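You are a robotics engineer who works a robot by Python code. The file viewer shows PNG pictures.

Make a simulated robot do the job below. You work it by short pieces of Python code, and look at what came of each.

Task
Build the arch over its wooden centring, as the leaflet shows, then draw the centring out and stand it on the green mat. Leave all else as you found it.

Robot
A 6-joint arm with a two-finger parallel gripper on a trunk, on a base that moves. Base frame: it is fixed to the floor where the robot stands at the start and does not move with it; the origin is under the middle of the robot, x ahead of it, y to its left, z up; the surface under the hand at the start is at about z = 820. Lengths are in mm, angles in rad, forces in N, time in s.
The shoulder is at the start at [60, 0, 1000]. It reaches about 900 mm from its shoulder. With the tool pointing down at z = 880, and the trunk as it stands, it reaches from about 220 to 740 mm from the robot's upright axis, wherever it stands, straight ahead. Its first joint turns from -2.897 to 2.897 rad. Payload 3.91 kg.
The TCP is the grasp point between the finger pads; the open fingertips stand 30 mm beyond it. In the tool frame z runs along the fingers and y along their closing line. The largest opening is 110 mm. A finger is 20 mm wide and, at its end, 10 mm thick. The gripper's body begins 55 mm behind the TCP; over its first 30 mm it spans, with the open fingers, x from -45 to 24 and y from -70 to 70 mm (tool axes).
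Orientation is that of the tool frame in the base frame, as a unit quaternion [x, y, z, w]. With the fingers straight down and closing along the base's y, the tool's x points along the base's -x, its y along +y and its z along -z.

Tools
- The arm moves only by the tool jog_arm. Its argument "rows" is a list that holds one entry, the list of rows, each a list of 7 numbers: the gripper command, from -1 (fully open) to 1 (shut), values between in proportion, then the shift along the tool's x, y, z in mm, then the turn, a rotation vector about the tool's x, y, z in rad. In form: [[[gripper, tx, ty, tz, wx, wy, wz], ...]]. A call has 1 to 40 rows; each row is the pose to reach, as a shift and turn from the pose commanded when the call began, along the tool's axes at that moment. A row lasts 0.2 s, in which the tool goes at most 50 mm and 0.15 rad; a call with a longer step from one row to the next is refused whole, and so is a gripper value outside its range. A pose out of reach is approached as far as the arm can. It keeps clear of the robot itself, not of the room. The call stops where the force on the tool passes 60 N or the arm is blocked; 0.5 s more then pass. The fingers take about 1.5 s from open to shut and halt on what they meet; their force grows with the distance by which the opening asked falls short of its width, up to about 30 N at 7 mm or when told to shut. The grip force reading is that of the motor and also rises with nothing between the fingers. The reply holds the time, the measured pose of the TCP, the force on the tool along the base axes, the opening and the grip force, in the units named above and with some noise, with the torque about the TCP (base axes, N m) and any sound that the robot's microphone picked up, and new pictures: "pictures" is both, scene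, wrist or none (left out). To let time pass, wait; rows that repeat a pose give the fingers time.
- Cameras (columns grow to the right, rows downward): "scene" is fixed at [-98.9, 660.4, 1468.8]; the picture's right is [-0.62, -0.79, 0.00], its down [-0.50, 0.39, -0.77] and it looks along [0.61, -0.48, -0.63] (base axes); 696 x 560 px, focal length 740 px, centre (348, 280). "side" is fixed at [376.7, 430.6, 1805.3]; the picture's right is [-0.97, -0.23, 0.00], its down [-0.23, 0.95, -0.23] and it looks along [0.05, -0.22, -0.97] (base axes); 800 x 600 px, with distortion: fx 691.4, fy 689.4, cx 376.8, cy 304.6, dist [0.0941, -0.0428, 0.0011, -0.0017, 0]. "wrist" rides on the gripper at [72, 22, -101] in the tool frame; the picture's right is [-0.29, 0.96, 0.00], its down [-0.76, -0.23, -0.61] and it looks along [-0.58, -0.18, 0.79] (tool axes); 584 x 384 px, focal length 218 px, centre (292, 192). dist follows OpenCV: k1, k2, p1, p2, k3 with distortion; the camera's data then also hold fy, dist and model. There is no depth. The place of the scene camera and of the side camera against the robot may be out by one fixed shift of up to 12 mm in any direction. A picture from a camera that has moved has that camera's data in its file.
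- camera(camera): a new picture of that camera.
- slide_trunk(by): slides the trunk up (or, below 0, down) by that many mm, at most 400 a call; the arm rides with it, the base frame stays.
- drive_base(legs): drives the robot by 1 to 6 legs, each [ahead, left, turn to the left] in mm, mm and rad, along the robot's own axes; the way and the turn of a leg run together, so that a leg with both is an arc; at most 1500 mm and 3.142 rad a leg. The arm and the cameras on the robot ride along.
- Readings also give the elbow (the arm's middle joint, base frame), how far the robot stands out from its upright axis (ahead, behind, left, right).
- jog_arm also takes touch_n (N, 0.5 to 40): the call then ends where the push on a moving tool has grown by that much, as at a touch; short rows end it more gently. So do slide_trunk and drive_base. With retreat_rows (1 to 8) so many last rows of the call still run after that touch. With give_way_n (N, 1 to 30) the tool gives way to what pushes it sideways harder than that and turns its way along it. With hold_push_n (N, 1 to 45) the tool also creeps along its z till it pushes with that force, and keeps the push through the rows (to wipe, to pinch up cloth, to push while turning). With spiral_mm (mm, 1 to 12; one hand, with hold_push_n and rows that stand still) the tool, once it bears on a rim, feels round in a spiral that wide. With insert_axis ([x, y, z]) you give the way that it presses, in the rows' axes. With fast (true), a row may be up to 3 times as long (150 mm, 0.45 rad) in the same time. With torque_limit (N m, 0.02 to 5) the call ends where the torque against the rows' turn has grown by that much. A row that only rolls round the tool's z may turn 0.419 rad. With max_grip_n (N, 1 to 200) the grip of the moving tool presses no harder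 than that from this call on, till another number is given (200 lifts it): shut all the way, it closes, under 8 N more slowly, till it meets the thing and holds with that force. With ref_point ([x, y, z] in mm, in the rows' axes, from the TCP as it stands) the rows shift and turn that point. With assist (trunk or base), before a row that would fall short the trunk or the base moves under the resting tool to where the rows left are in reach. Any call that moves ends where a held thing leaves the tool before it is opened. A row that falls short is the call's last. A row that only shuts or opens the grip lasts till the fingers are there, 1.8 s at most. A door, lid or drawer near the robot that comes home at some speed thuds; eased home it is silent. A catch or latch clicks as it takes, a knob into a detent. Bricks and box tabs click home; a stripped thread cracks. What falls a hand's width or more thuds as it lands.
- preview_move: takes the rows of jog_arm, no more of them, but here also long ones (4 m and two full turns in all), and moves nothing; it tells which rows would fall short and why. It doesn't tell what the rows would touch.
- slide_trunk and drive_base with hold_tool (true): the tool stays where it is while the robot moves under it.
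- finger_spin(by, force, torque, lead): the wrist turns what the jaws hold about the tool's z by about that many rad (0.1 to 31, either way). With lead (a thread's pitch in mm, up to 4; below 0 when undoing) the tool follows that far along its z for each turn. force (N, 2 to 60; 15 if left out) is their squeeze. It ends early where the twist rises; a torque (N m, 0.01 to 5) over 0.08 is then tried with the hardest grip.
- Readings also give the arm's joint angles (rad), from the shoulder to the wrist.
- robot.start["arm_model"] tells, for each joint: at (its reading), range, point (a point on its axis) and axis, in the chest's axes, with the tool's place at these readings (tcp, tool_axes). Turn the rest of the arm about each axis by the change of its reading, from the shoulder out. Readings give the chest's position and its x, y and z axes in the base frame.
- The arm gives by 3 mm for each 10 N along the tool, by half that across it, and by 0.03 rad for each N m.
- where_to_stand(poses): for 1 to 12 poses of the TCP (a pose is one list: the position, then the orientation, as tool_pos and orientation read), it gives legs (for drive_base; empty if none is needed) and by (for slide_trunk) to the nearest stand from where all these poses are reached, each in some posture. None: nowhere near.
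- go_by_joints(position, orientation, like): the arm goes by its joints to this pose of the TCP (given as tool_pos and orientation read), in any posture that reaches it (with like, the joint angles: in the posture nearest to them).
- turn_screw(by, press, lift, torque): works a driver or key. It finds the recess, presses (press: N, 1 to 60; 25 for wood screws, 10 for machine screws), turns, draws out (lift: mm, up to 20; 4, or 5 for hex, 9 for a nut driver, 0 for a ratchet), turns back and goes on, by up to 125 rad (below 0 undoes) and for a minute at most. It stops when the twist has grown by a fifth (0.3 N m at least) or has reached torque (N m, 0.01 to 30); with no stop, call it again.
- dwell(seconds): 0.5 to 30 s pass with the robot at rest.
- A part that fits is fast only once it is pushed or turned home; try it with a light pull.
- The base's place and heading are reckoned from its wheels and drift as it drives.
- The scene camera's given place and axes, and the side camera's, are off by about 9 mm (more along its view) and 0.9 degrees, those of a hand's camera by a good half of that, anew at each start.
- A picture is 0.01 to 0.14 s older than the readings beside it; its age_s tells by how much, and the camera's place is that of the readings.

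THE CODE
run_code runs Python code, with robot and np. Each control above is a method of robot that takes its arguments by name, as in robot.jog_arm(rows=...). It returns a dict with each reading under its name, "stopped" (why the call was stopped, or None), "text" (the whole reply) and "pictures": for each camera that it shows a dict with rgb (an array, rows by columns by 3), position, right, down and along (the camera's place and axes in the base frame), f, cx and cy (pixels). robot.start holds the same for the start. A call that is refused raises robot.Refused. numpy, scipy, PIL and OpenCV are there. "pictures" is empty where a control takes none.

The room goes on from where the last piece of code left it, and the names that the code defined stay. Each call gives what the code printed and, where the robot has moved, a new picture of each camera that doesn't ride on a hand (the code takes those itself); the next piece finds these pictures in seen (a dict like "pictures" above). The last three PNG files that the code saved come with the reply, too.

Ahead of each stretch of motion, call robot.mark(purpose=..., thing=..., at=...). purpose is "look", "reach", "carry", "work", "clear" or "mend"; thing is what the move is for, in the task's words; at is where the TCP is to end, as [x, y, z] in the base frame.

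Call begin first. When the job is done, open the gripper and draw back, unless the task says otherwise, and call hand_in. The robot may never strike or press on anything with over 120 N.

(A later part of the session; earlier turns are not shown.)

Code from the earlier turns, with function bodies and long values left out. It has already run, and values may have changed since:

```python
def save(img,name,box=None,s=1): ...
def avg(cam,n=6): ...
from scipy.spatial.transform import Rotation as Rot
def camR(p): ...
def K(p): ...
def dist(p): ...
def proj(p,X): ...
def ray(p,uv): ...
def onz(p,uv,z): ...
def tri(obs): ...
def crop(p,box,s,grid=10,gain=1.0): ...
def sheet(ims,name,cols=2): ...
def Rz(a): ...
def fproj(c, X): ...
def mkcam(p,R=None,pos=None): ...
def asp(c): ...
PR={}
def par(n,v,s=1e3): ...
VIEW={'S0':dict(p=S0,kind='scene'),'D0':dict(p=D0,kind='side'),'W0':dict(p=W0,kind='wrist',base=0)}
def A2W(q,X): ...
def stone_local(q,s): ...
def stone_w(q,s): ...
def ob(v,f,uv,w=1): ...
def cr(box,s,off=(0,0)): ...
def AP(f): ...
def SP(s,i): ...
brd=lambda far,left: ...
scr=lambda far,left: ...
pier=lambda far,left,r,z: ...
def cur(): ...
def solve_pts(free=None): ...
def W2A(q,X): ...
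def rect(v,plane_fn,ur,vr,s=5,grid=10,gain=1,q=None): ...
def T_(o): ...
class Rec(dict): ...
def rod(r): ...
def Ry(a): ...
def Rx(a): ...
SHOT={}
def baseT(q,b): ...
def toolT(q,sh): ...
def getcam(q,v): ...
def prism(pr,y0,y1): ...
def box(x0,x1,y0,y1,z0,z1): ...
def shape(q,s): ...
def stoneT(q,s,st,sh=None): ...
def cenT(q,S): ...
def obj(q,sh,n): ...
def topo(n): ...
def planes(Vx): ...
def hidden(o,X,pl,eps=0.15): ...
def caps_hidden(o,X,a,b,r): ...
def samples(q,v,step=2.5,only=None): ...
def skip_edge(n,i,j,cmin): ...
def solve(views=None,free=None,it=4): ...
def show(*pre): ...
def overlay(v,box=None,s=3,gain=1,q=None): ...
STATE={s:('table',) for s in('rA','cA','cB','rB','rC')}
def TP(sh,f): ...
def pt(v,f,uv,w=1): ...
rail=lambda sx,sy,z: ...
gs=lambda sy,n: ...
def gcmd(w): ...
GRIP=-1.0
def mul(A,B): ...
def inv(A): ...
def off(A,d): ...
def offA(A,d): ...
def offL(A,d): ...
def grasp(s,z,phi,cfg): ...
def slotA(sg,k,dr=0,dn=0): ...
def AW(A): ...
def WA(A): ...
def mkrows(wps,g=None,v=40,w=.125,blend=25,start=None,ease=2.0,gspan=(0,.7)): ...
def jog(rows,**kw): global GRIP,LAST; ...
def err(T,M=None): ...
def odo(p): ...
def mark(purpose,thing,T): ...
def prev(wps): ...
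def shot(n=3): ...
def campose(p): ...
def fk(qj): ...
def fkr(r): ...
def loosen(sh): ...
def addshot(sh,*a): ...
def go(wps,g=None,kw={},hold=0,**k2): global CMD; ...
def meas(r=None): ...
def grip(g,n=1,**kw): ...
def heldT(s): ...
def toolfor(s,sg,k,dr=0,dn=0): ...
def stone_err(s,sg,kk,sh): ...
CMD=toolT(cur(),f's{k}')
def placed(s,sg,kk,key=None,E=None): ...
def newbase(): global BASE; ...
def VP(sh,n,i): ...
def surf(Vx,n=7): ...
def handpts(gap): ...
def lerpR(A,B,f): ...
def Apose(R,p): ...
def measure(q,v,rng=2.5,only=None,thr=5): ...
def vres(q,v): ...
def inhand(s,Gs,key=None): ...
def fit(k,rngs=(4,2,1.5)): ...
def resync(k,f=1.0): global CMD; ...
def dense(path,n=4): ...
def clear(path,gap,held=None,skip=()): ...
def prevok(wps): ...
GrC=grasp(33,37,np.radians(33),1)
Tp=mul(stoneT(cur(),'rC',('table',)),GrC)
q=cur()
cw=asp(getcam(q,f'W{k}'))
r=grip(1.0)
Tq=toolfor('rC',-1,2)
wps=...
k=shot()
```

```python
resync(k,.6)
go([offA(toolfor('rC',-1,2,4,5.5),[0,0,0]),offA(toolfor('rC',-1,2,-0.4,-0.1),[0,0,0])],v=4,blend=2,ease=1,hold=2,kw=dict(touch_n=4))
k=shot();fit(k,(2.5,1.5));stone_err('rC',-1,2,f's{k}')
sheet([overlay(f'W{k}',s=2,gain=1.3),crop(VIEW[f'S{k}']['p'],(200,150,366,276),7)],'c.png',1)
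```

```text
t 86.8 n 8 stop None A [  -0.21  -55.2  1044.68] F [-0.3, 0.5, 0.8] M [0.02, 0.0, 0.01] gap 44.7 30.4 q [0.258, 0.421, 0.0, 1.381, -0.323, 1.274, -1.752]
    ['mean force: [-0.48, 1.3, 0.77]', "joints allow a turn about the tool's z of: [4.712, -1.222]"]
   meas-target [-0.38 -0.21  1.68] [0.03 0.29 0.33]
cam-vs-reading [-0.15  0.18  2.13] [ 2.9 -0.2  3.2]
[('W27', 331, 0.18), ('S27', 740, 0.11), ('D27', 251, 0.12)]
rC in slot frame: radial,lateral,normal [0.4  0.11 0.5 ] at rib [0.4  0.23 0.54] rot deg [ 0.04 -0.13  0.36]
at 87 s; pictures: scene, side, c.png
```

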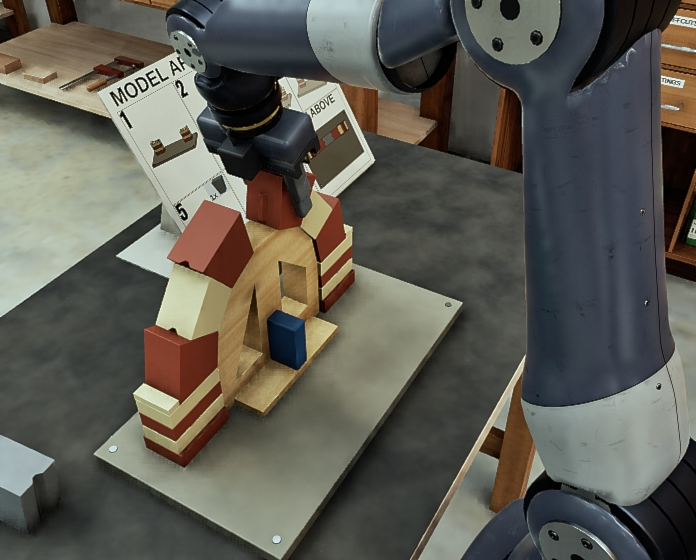

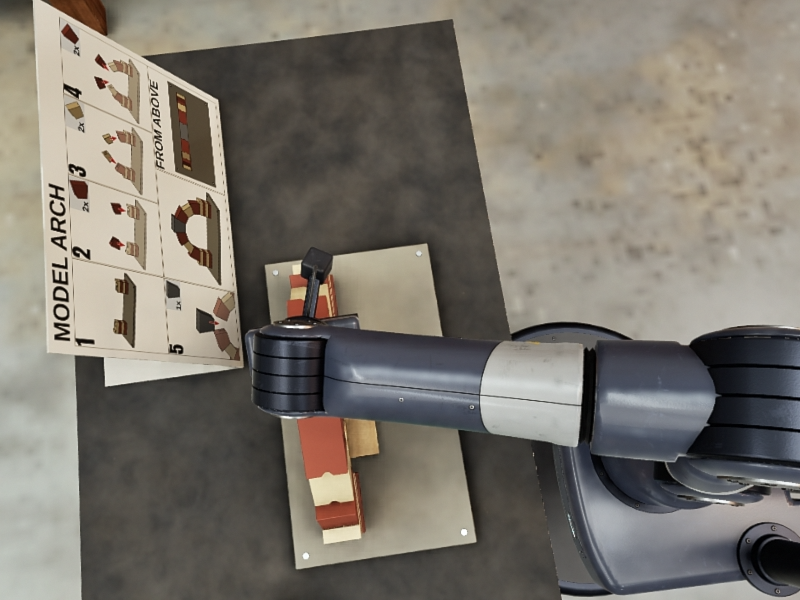

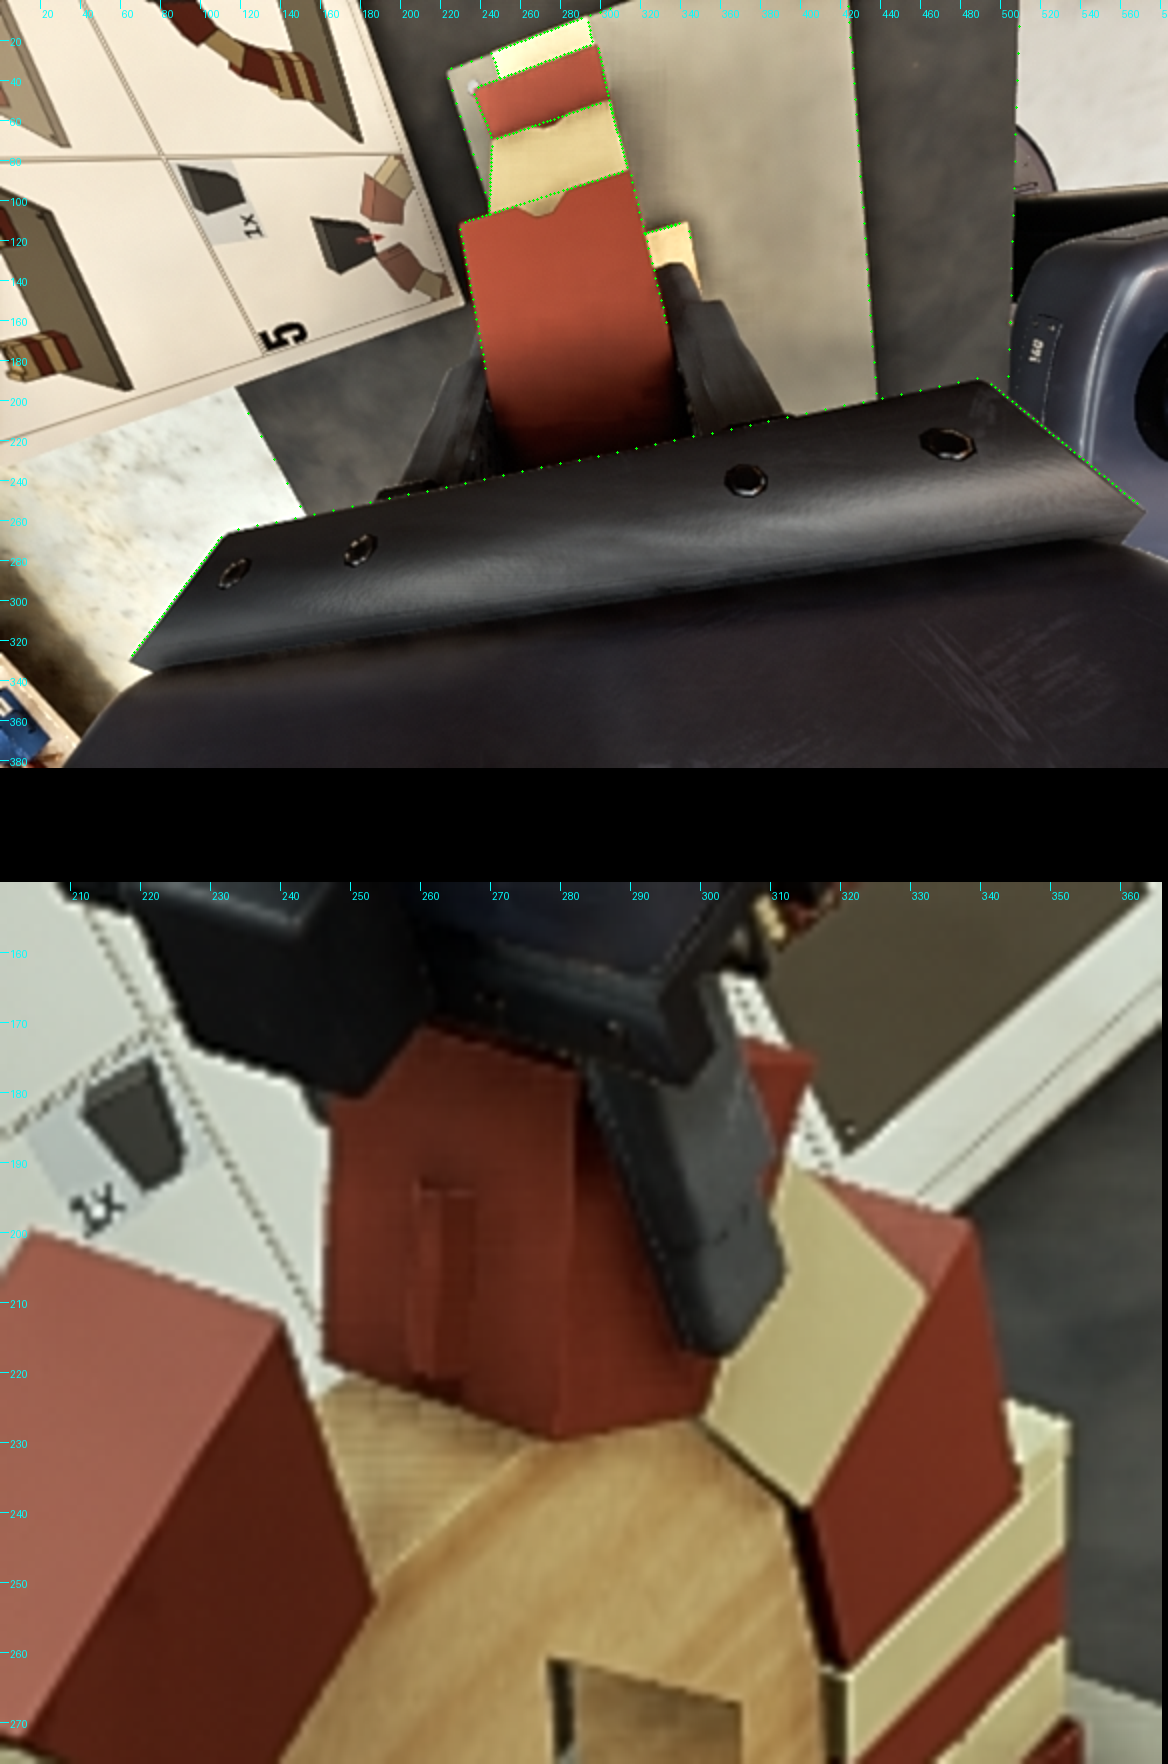

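```python
placed('rC',-1,2,E=slotA(-1,2,-.6,.5))
GK=grasp(0,50,0,-1);Tp=mul(stoneT(cur(),'K',('table',)),GK)
wps=[offL(CMD,[0,0,-90]),Apose(lerpR(CMD[0],Tp[0],.22),[20,90,1135]),offL(Tp,[0,0,-125]),offL(Tp,[0,0,-66])]
rows=mkrows(wps,start=CMD);assert clear(dense(mkrows.path+[Tp]),70)>8
assert prevok(wps+[Tp])
mark('clear','fourth red stone',wps[0])
grip(gcmd(70))
mark('reach','keystone',Tp)
go(wps)
k=shot();fit(k,(4,3));measure(cur(),f'W{k}',3);solve(it=1);show('K',f's{k}');stone_err('rC',-1,2,f's{k}')
overlay(f'W{k}',s=2,gain=1.3).save('a.png')
Tp=mul(stoneT(cur(),'K',('table',)),GK);print(err(offL(Tp,[0,0,-66]),toolT(cur(),f's{k}')))
```

```text
76 [(('f', 'rC'), (12.1, 11)), (('f', 'cB'), (12.7, 2)), (('f', 'K'), (12.8, 75)), (('f', 'cen'), (17.1, 1)), (('f', 'rD'), (18.7, 16)), (('f', 'table'), (20.0, 75)), (('mot', 'rC'), (21.1, 0)), (('f', 'board'), (24.8, 75))]
every row is in reach
t 87.6 n 1 stop None A [   1.04  -55.88 1043.28] F [-0.6, -1.0, -0.5] M [-0.03, -0.01, -0.02] gap 69.6 0.1 q [0.258, 0.422, 0.0, 1.379, -0.325, 1.276, -1.744]
    ['mean force: [0.09, 0.65, 0.06]', "joints allow a turn about the tool's z of: [4.712, -1.222]"]
t 92.1 n 18 stop None A [ 93.33 283.08 935.55] F [-0.2, 0.5, 0.5] M [-0.01, 0.03, -0.03] gap 69.6 0.1 q [-0.305, 0.778, 0.0, 1.127, -0.002, 1.236, 0.225]
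    ["joints allow a turn about the tool's z of: [2.793, -3.142]"]
   meas-target [ 2.45 -1.99 -1.28] [-0.15 -0.03  0.01]
cam-vs-reading [0.63 0.7  0.07] [ 1.1 -0.5  3.2]
[('W28', 304, 0.15), ('S28', 423, 0.11), ('D28', 499, 0.14)]
K_x=445.00±0.83, K_y=661.76±0.49, K_yaw=0.4474±0.0012, K_w=24.78±0.72, K_h=75.36±0.10, K_a=0.2290±0.0013, s28_t0=-1.06±0.21, s28_r0=0.0003±0.0011, s28_t1=0.55±0.19, s28_r1=-0.0008±0.0016, s28_t2=0.70±0.24, s28_r2=-0.0038±0.0009
rC in slot frame: radial,lateral,normal [0.02 0.22 0.77] at rib [0.02 0.32 1.  ] rot deg [ 0.19 -0.67  0.3 ]
(array([ 1.72, -1.03, -0.52]), array([-0.16, -0.08, -0.19]))
at 92 s; pictures: scene, side, a.png
```

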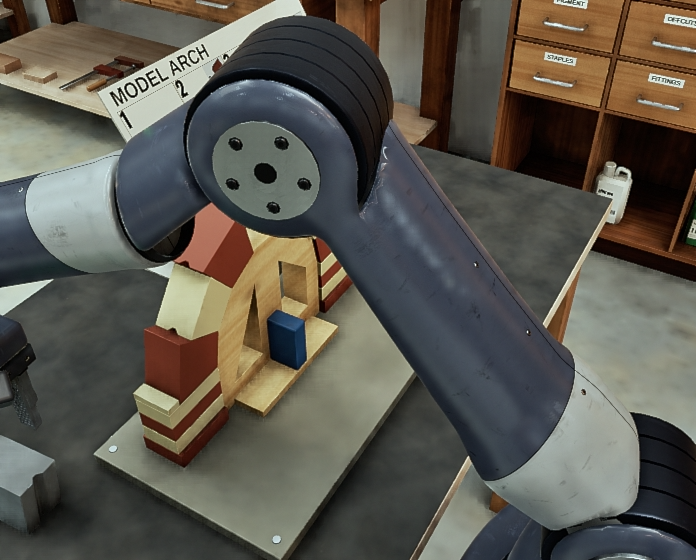

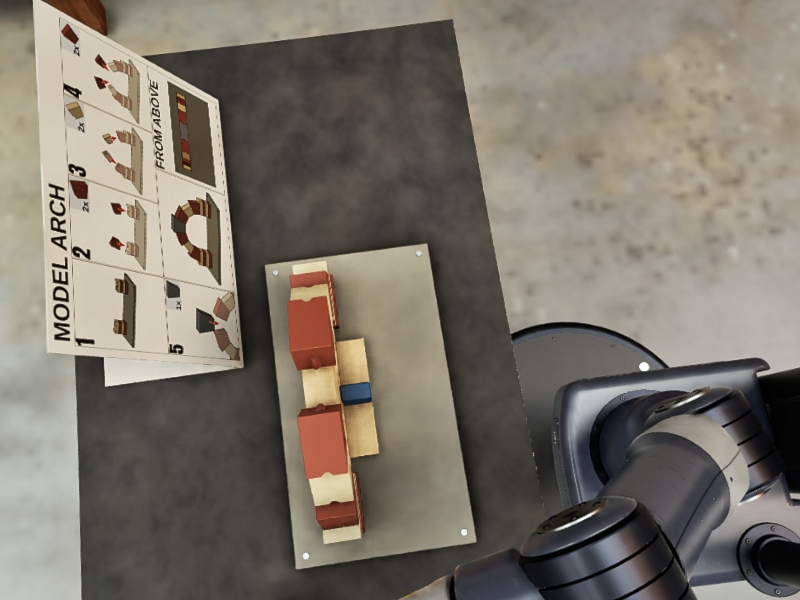

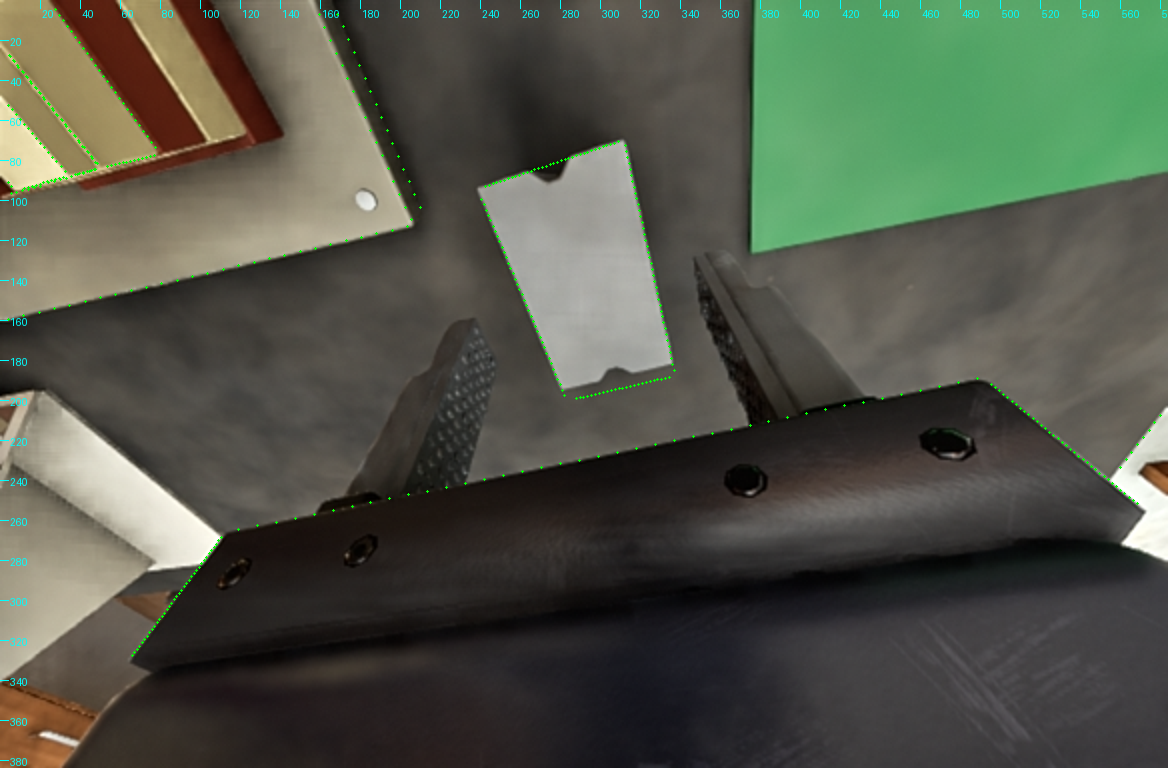

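```python
pt('W28',VP('s28','K',6),(563/2,388/2),.3);pt('W28',VP('s28','K',2),(674/2,363/2),.3)
dw=PR['K_w'][0]-22;PR['K_w'][0]-=dw;PR['K_x'][0]-=dw*np.cos(.447);PR['K_y'][0]-=dw*np.sin(.447)
for v in VIEW:
    if any(m[0]=='K' for m in VIEW[v].get('M',[])): measure(cur(),v,1.5,only=('K',))
solve(it=2);show('K')
overlay(f'W{k}',(200,50,400,220),s=5,gain=1.3).save('a.png')
Tp=mul(stoneT(cur(),'K',('table',)),GK);print(err(offL(Tp,[0,0,-66]),toolT(cur(),f's{k}')))
q=cur()
for s in('rC','rD'): print(s,W2A(q,obj(q,'s28',s))[[2,3,6,7]])
```

```text
K_x=442.22±0.53, K_y=660.44±0.38, K_yaw=0.4475±0.0012, K_w=21.71±0.17, K_h=75.38±0.10, K_a=0.2287±0.0013
(array([ 4.8 , -0.78, -0.47]), array([-0.15, -0.09, -0.21]))
rC [[  22.46  -34.7  1071.79]
 [  22.27  -21.8  1013.82]
 [ -22.03  -34.96 1071.88]
 [ -22.22  -22.06 1013.91]]
rD [[ -21.45   35.02 1071.58]
 [ -21.52   22.02 1013.63]
 [  23.04   35.27 1071.47]
 [  22.97   22.26 1013.52]]
at 92 s; pictures: a.png
```

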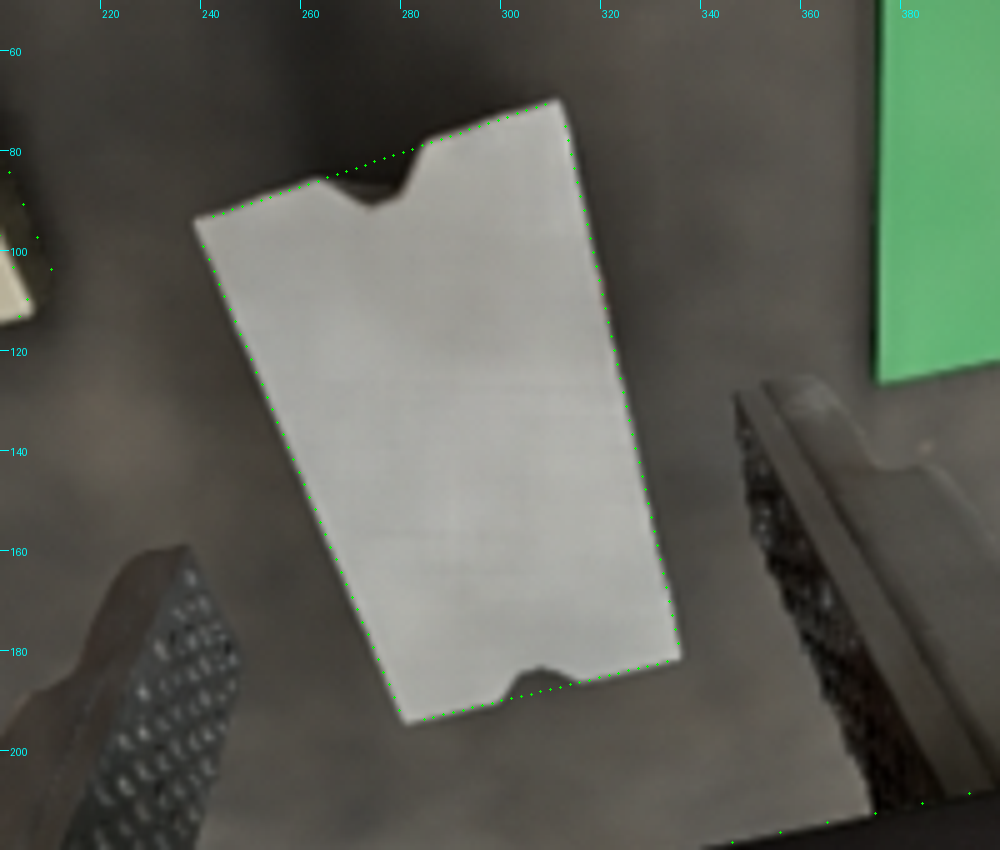

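```python
resync(k,.5)
go([Tp],v=25,ease=1.5)
r=grip(1.0)
assert 42<r['finger_gap']<47
inhand('K',GK)
k=shot();fit(k,(4,2));show('hK')
def slotK(dz=0,dx=0.4,dy=0.1): return Rz(np.pi/2),np.array([dx,dy,PR['zs'][0]+97.5+dz])
def toolK(dz=0,**kw): return mul(AW(slotK(dz,**kw)),inv(heldT('K')))
def K_err(sh):
    q=cur();M=WA(stoneT(q,'K',SHOT[sh]['state']['K'],sh));S=slotK(0,0,0);print('K pos err',(M[1]-S[1]).round(2),'rot',(Rot.from_matrix(M[0]@S[0].T).as_rotvec()*57.3).round(2))
Tq=toolK()
wps=[off(Tp,[0,0,90]),Apose(lerpR(Tp[0],Tq[0],.65),[35,135,1140]),toolK(92),toolK(42)]
rows=mkrows(wps,start=CMD);assert clear(dense(mkrows.path),45,'K')>7
assert prevok(wps)
mark('carry','keystone',Tq)
go(wps)
k=shot();fit(k);show('hK',f's{k}','c_y');K_err(f's{k}');stone_err('rC',-1,2,f's{k}');stone_err('rD',1,2,f's{k}')
sheet([overlay(f'W{k}',s=2,gain=1.3),overlay(f'S{k}',(100,110,392,302),s=4)],'b.png',1)
```

```text
t 93.5 n 5 stop None A [ 89.39 284.27 870.83] F [0.5, 0.4, 0.5] M [0.0, 0.02, -0.02] gap 69.6 0.0 q [-0.307, 0.86, 0.0, 1.203, -0.003, 1.079, 0.227]
    ["joints allow a turn about the tool's z of: [2.793, -3.142]"]
   meas-target [ 1.71 -0.56  0.02] [-0.19 -0.05 -0.01]
t 94.6 n 1 stop None A [ 88.99 284.52 870.13] F [0.2, -1.0, 0.4] M [-0.01, -0.03, 0.0] gap 44.6 29.6 q [-0.311, 0.864, 0.0, 1.199, -0.005, 1.084, 0.23]
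    ['mean force: [0.22, -0.14, 0.07]', "joints allow a turn about the tool's z of: [2.793, -3.142]"]
cam-vs-reading [0.65 0.51 0.62] [ 1.3 -4.2 -0.6]
[('W29', 245, 0.15), ('S29', 336, 0.11), ('D29', 490, 0.13)]
hK_t0=1.31±0.21, hK_r0=-0.0013±0.0026, hK_t1=0.00±0.19, hK_r1=0.0012±0.0022, hK_t2=-1.53±0.36, hK_r2=-0.0000±0.0026
68 [(('held', 'table'), (4.1, 0)), (('held', 'rC'), (8.9, 67)), (('held', 'rD'), (9.2, 67)), (('f', 'table'), (22.6, 0)), (('f', 'rD'), (23.6, 67))]
every row is in reach
t 99.1 n 17 stop None A [   1.38    0.84 1103.84] F [0.8, -0.2, -1.4] M [0.01, 0.0, 0.0] gap 44.6 30.2 q [0.276, 0.387, 0.0, 1.213, 0.0, 1.545, -1.852]
    ["joints allow a turn about the tool's z of: [4.712, -1.047]"]
   meas-target [ 0.91 -0.51 -0.25] [0.07 0.08 0.08]
cam-vs-reading [0.18 0.96 1.28] [ 0.3 -1.1  0.6]
[('W30', 375, 0.16), ('S30', 768, 0.13), ('D30', 250, 0.13)]
c_yaw=0.0010±0.0003, c_y=-0.02±0.03, hK_t0=1.41±0.14, hK_r0=-0.0024±0.0020, hK_t1=-0.09±0.15, hK_r1=0.0027±0.0014, hK_t2=-1.75±0.32, hK_r2=-0.0007±0.0018, s30_t0=0.41±0.19, s30_r0=-0.0005±0.0007, s30_t1=-0.05±0.17, s30_r1=0.0005±0.0007, s30_t2=-0.11±0.19, s30_r2=-0.0006±0.0010
K pos err [ 1.7  -0.68 41.86] rot [-0.03  0.05  0.  ]
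rC in slot frame: radial,lateral,normal [-0.24  0.37  0.24] at rib [-0.25  0.35  0.5 ] rot deg [ 0.1  -0.73 -0.06]
rD in slot frame: radial,lateral,normal [-0.17 -0.48  0.37] at rib [-0.17 -0.45  0.57] rot deg [ 0.35 -0.58  0.09]
at 99 s; pictures: scene, side, b.png
```

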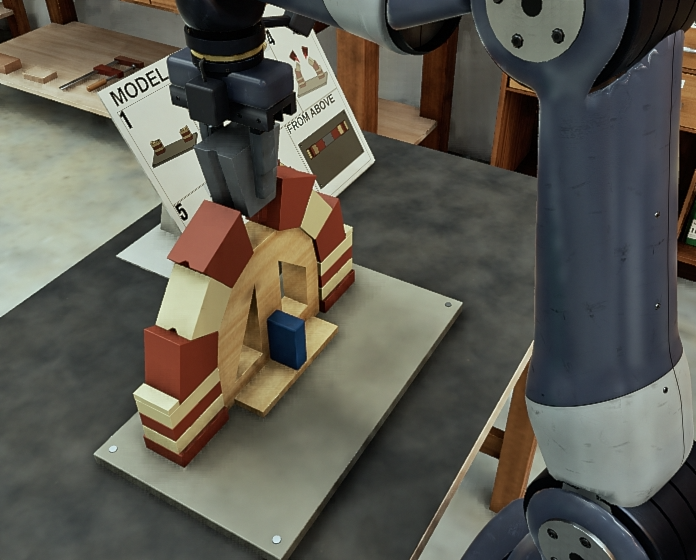

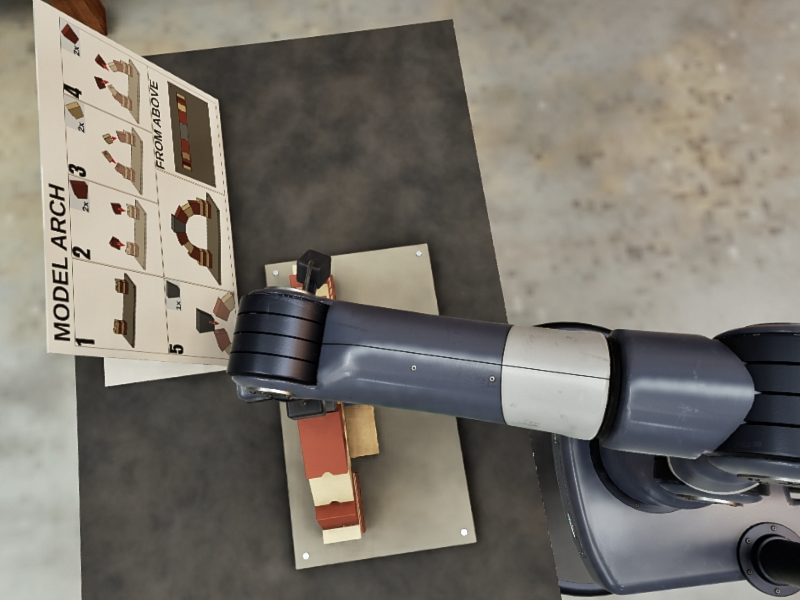

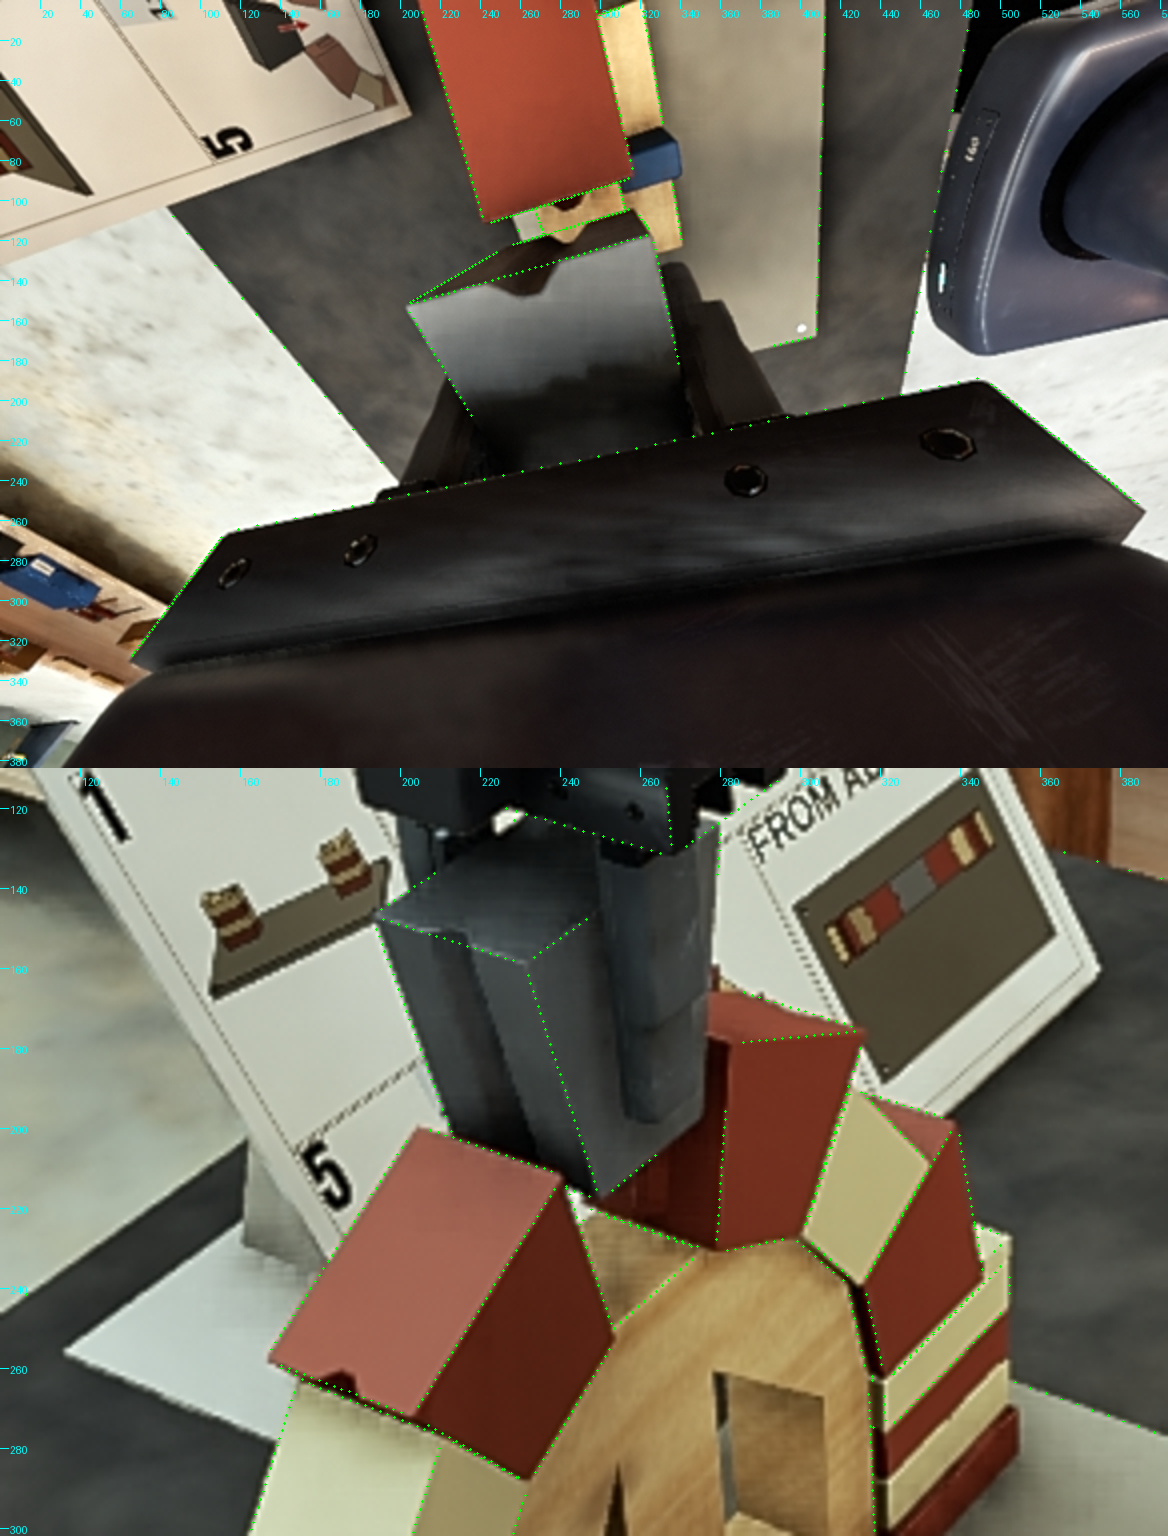

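```python
resync(k,.8)
go([toolK(28),toolK(8)],v=5,blend=3,ease=1,kw=dict(touch_n=4))
k=shot();fit(k,(2.5,1.5));K_err(f's{k}')
sheet([overlay(f'W{k}',s=2,gain=1.3),crop(VIEW[f'S{k}']['p'],(170,150,336,276),7)],'c.png',1)
```

```text
t 101.1 n 8 stop None A [  -0.54    2.27 1071.04] F [0.1, 0.6, -1.4] M [0.0, 0.01, 0.0] gap 44.6 29.6 q [0.276, 0.4, 0.0, 1.297, 0.0, 1.449, -1.852]
    ["joints allow a turn about the tool's z of: [4.712, -1.047]"]
   meas-target [-0.96  0.88  1.16] [ 0.06 -0.    0.04]
cam-vs-reading [-0.54  0.38  1.38] [ 1.5 -0.9  0.6]
[('W31', 349, 0.14), ('S31', 701, 0.12), ('D31', 255, 0.13)]
K pos err [0.23 0.19 9.  ] rot [-0.1  -0.05  0.04]
at 101 s; pictures: scene, side, c.png
```

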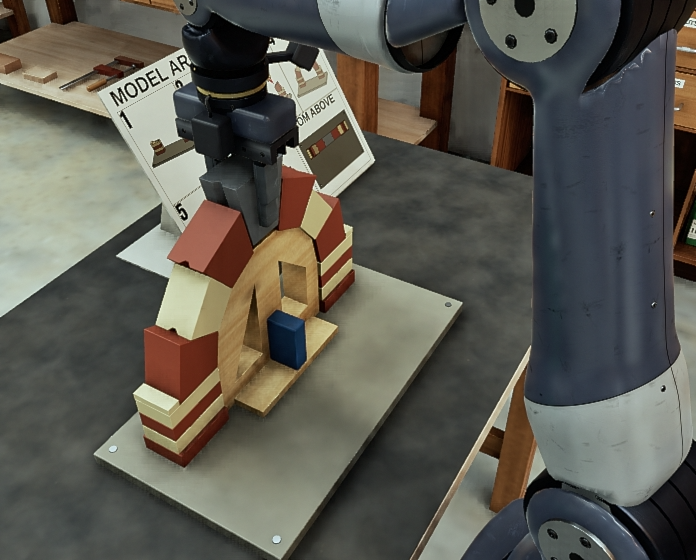

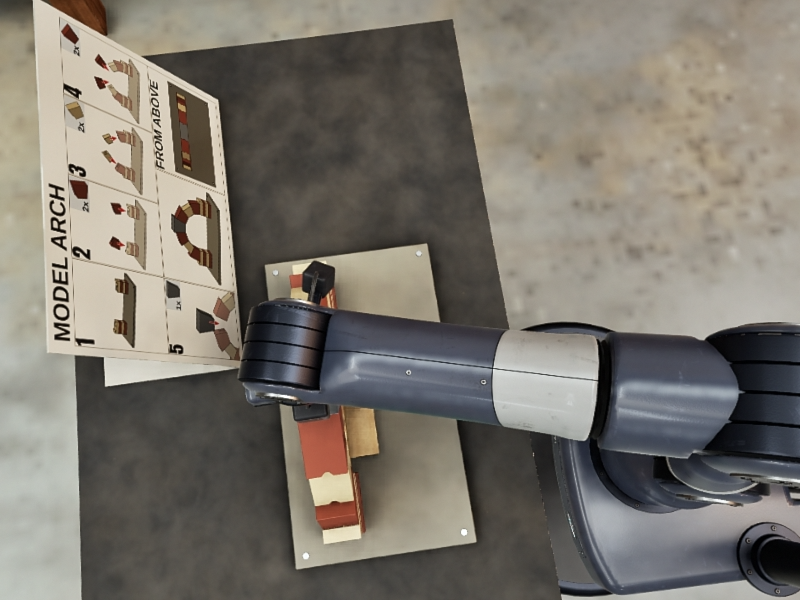

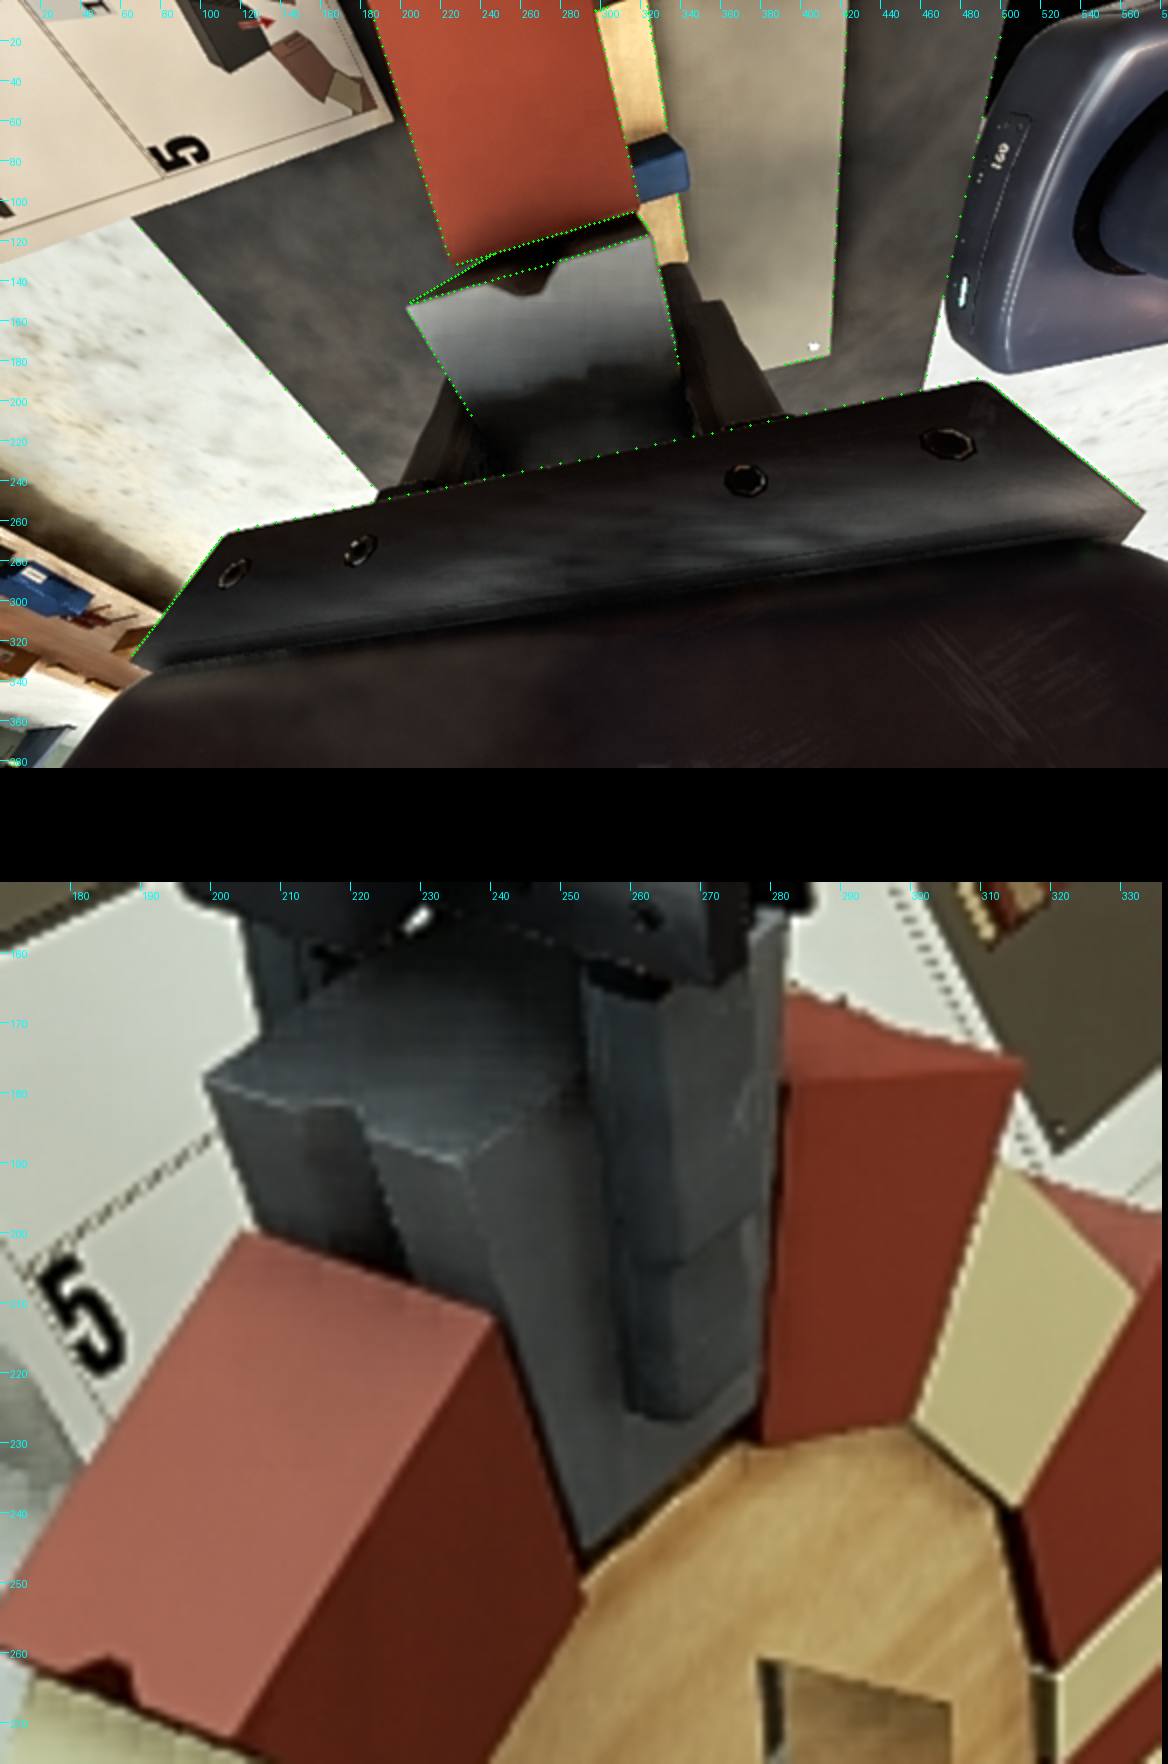

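```python
go([offA(CMD,[0,0,-9.5])],v=1.7,ease=1,hold=2,kw=dict(touch_n=8))
for s,sg,kk in(('rD',1,2),('rC',-1,2),('cA',1,1),('cB',-1,1)): placed(s,sg,kk,key='q'+s,E=WA(stoneT(cur(),s,STATE[s])))
k=shot();fit(k,(2.5,1.5));K_err(f's{k}')
def allerr(k):
    for s,sg,kk in(('rB',1,0),('cA',1,1),('rD',1,2),('rC',-1,2),('cB',-1,1),('rA',-1,0)): stone_err(s,sg,kk,f's{k}')
allerr(k)
crop(VIEW[f'S{k}']['p'],(120,150,370,430),5).save('c.png')
```

```text
t 103.1 n 9 stop None A [  -1.49    1.03 1062.68] F [1.7, -0.7, 3.0] M [-0.04, -0.13, -0.08] gap 44.6 30.2 q [0.276, 0.4, 0.0, 1.319, -0.002, 1.421, -1.85]
    ['mean force: [2.22, -1.28, 2.25]', "joints allow a turn about the tool's z of: [4.712, -1.047]"]
   meas-target [-1.92 -0.35  2.3 ] [-0.2  -0.18 -0.09]
cam-vs-reading [-0.51 -0.31  1.33] [-0.9 -1.   1.6]
[('W32', 341, 0.14), ('S32', 694, 0.11), ('D32', 257, 0.13)]
K pos err [-0.43 -0.28  1.4 ] rot [-0.24 -0.3  -0.15]
rB in slot frame: radial,lateral,normal [-0.28 -0.56  0.98] at rib [-0.28 -0.54  0.78] rot deg [-0.2   0.58  0.06]
cA in slot frame: radial,lateral,normal [-0.59 -0.58  0.35] at rib [-0.6  -0.51  0.54] rot deg [-0.09 -0.54  0.23]
rD in slot frame: radial,lateral,normal [-0.34 -0.07  0.02] at rib [-0.34 -0.07  0.29] rot deg [ 0.22 -0.77  0.01]
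rC in slot frame: radial,lateral,normal [-0.4   0.37  0.68] at rib [-0.4   0.18  0.69] rot deg [ 0.33 -0.02 -0.55]
cB in slot frame: radial,lateral,normal [-0.47  0.01  0.66] at rib [-0.47  0.02  0.67] rot deg [-0.2  -0.02  0.03]
rA in slot frame: radial,lateral,normal [ 0.48 -0.44  0.85] at rib [ 0.48 -0.39  0.84] rot deg [-0.12  0.04  0.14]
at 103 s; pictures: scene, side, c.png
```

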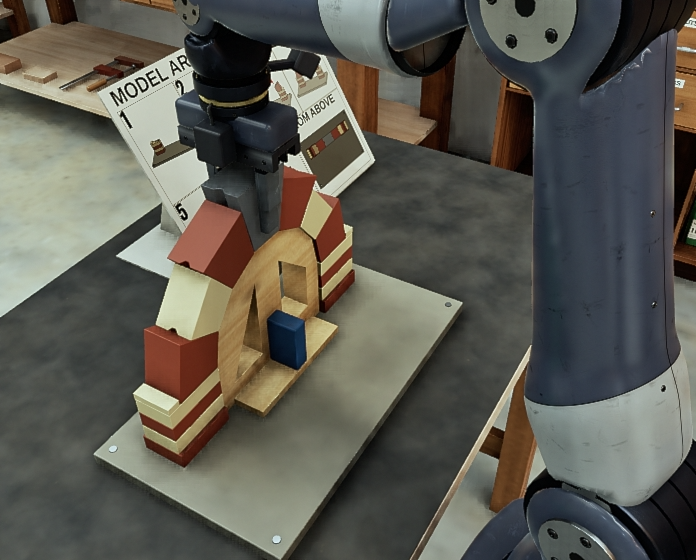

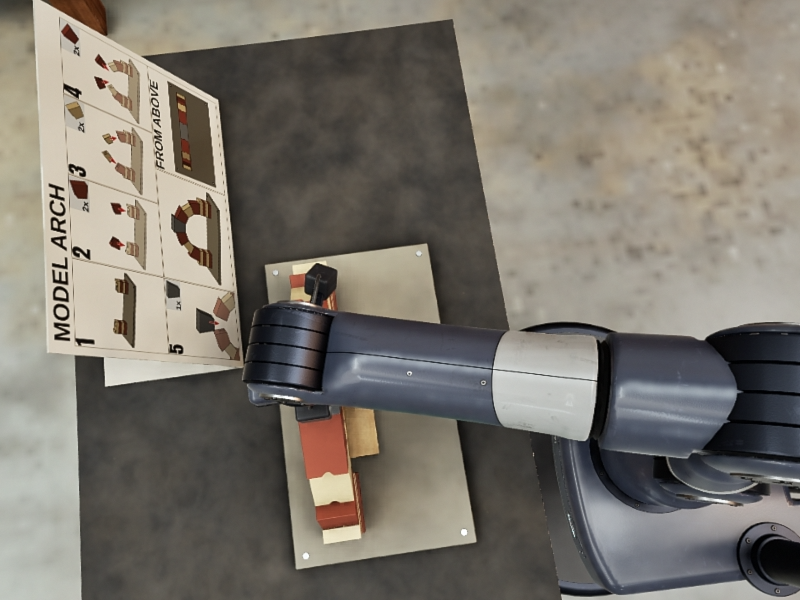

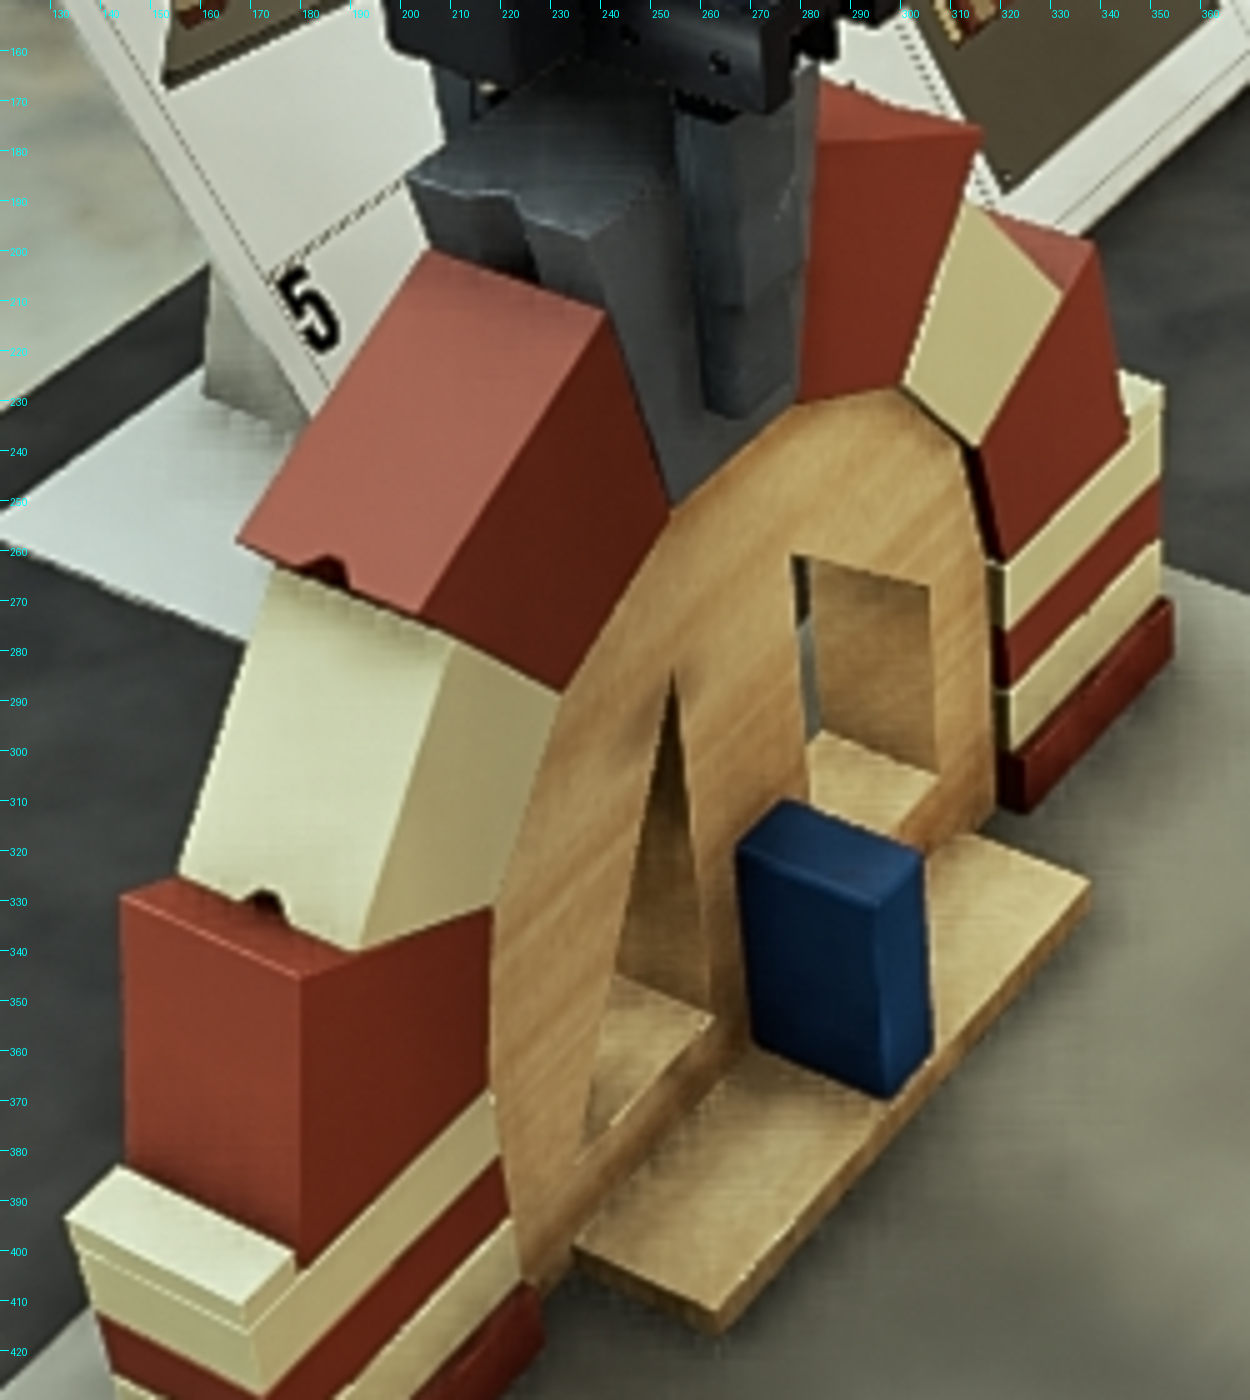

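```python
T_=offA(CMD,[0.5,-0.4,-1.2])
mark('work','keystone',T_)
go([T_],v=1.7,ease=0,hold=2)
k=shot();fit(k,(2,1.5));K_err(f's{k}')
```

```text
t 103.8 n 3 stop None A [   0.42    1.18 1062.01] F [-0.2, -0.6, 3.1] M [-0.03, -0.08, -0.04] gap 44.6 30.1 q [0.276, 0.403, 0.0, 1.319, -0.002, 1.421, -1.848]
    ['mean force: [0.57, -1.45, 2.82]', "joints allow a turn about the tool's z of: [4.712, -1.047]"]
   meas-target [-0.53  0.2   2.84] [-0.15 -0.08  0.  ]
cam-vs-reading [0.99 0.7  1.15] [ 0.9 -0.3  3.2]
[('W33', 344, 0.14), ('S33', 694, 0.13), ('D33', 258, 0.13)]
K pos err [-0.14 -0.27 -0.02] rot [-0.26 -0.22 -0.14]
at 104 s; pictures: scene, side
```

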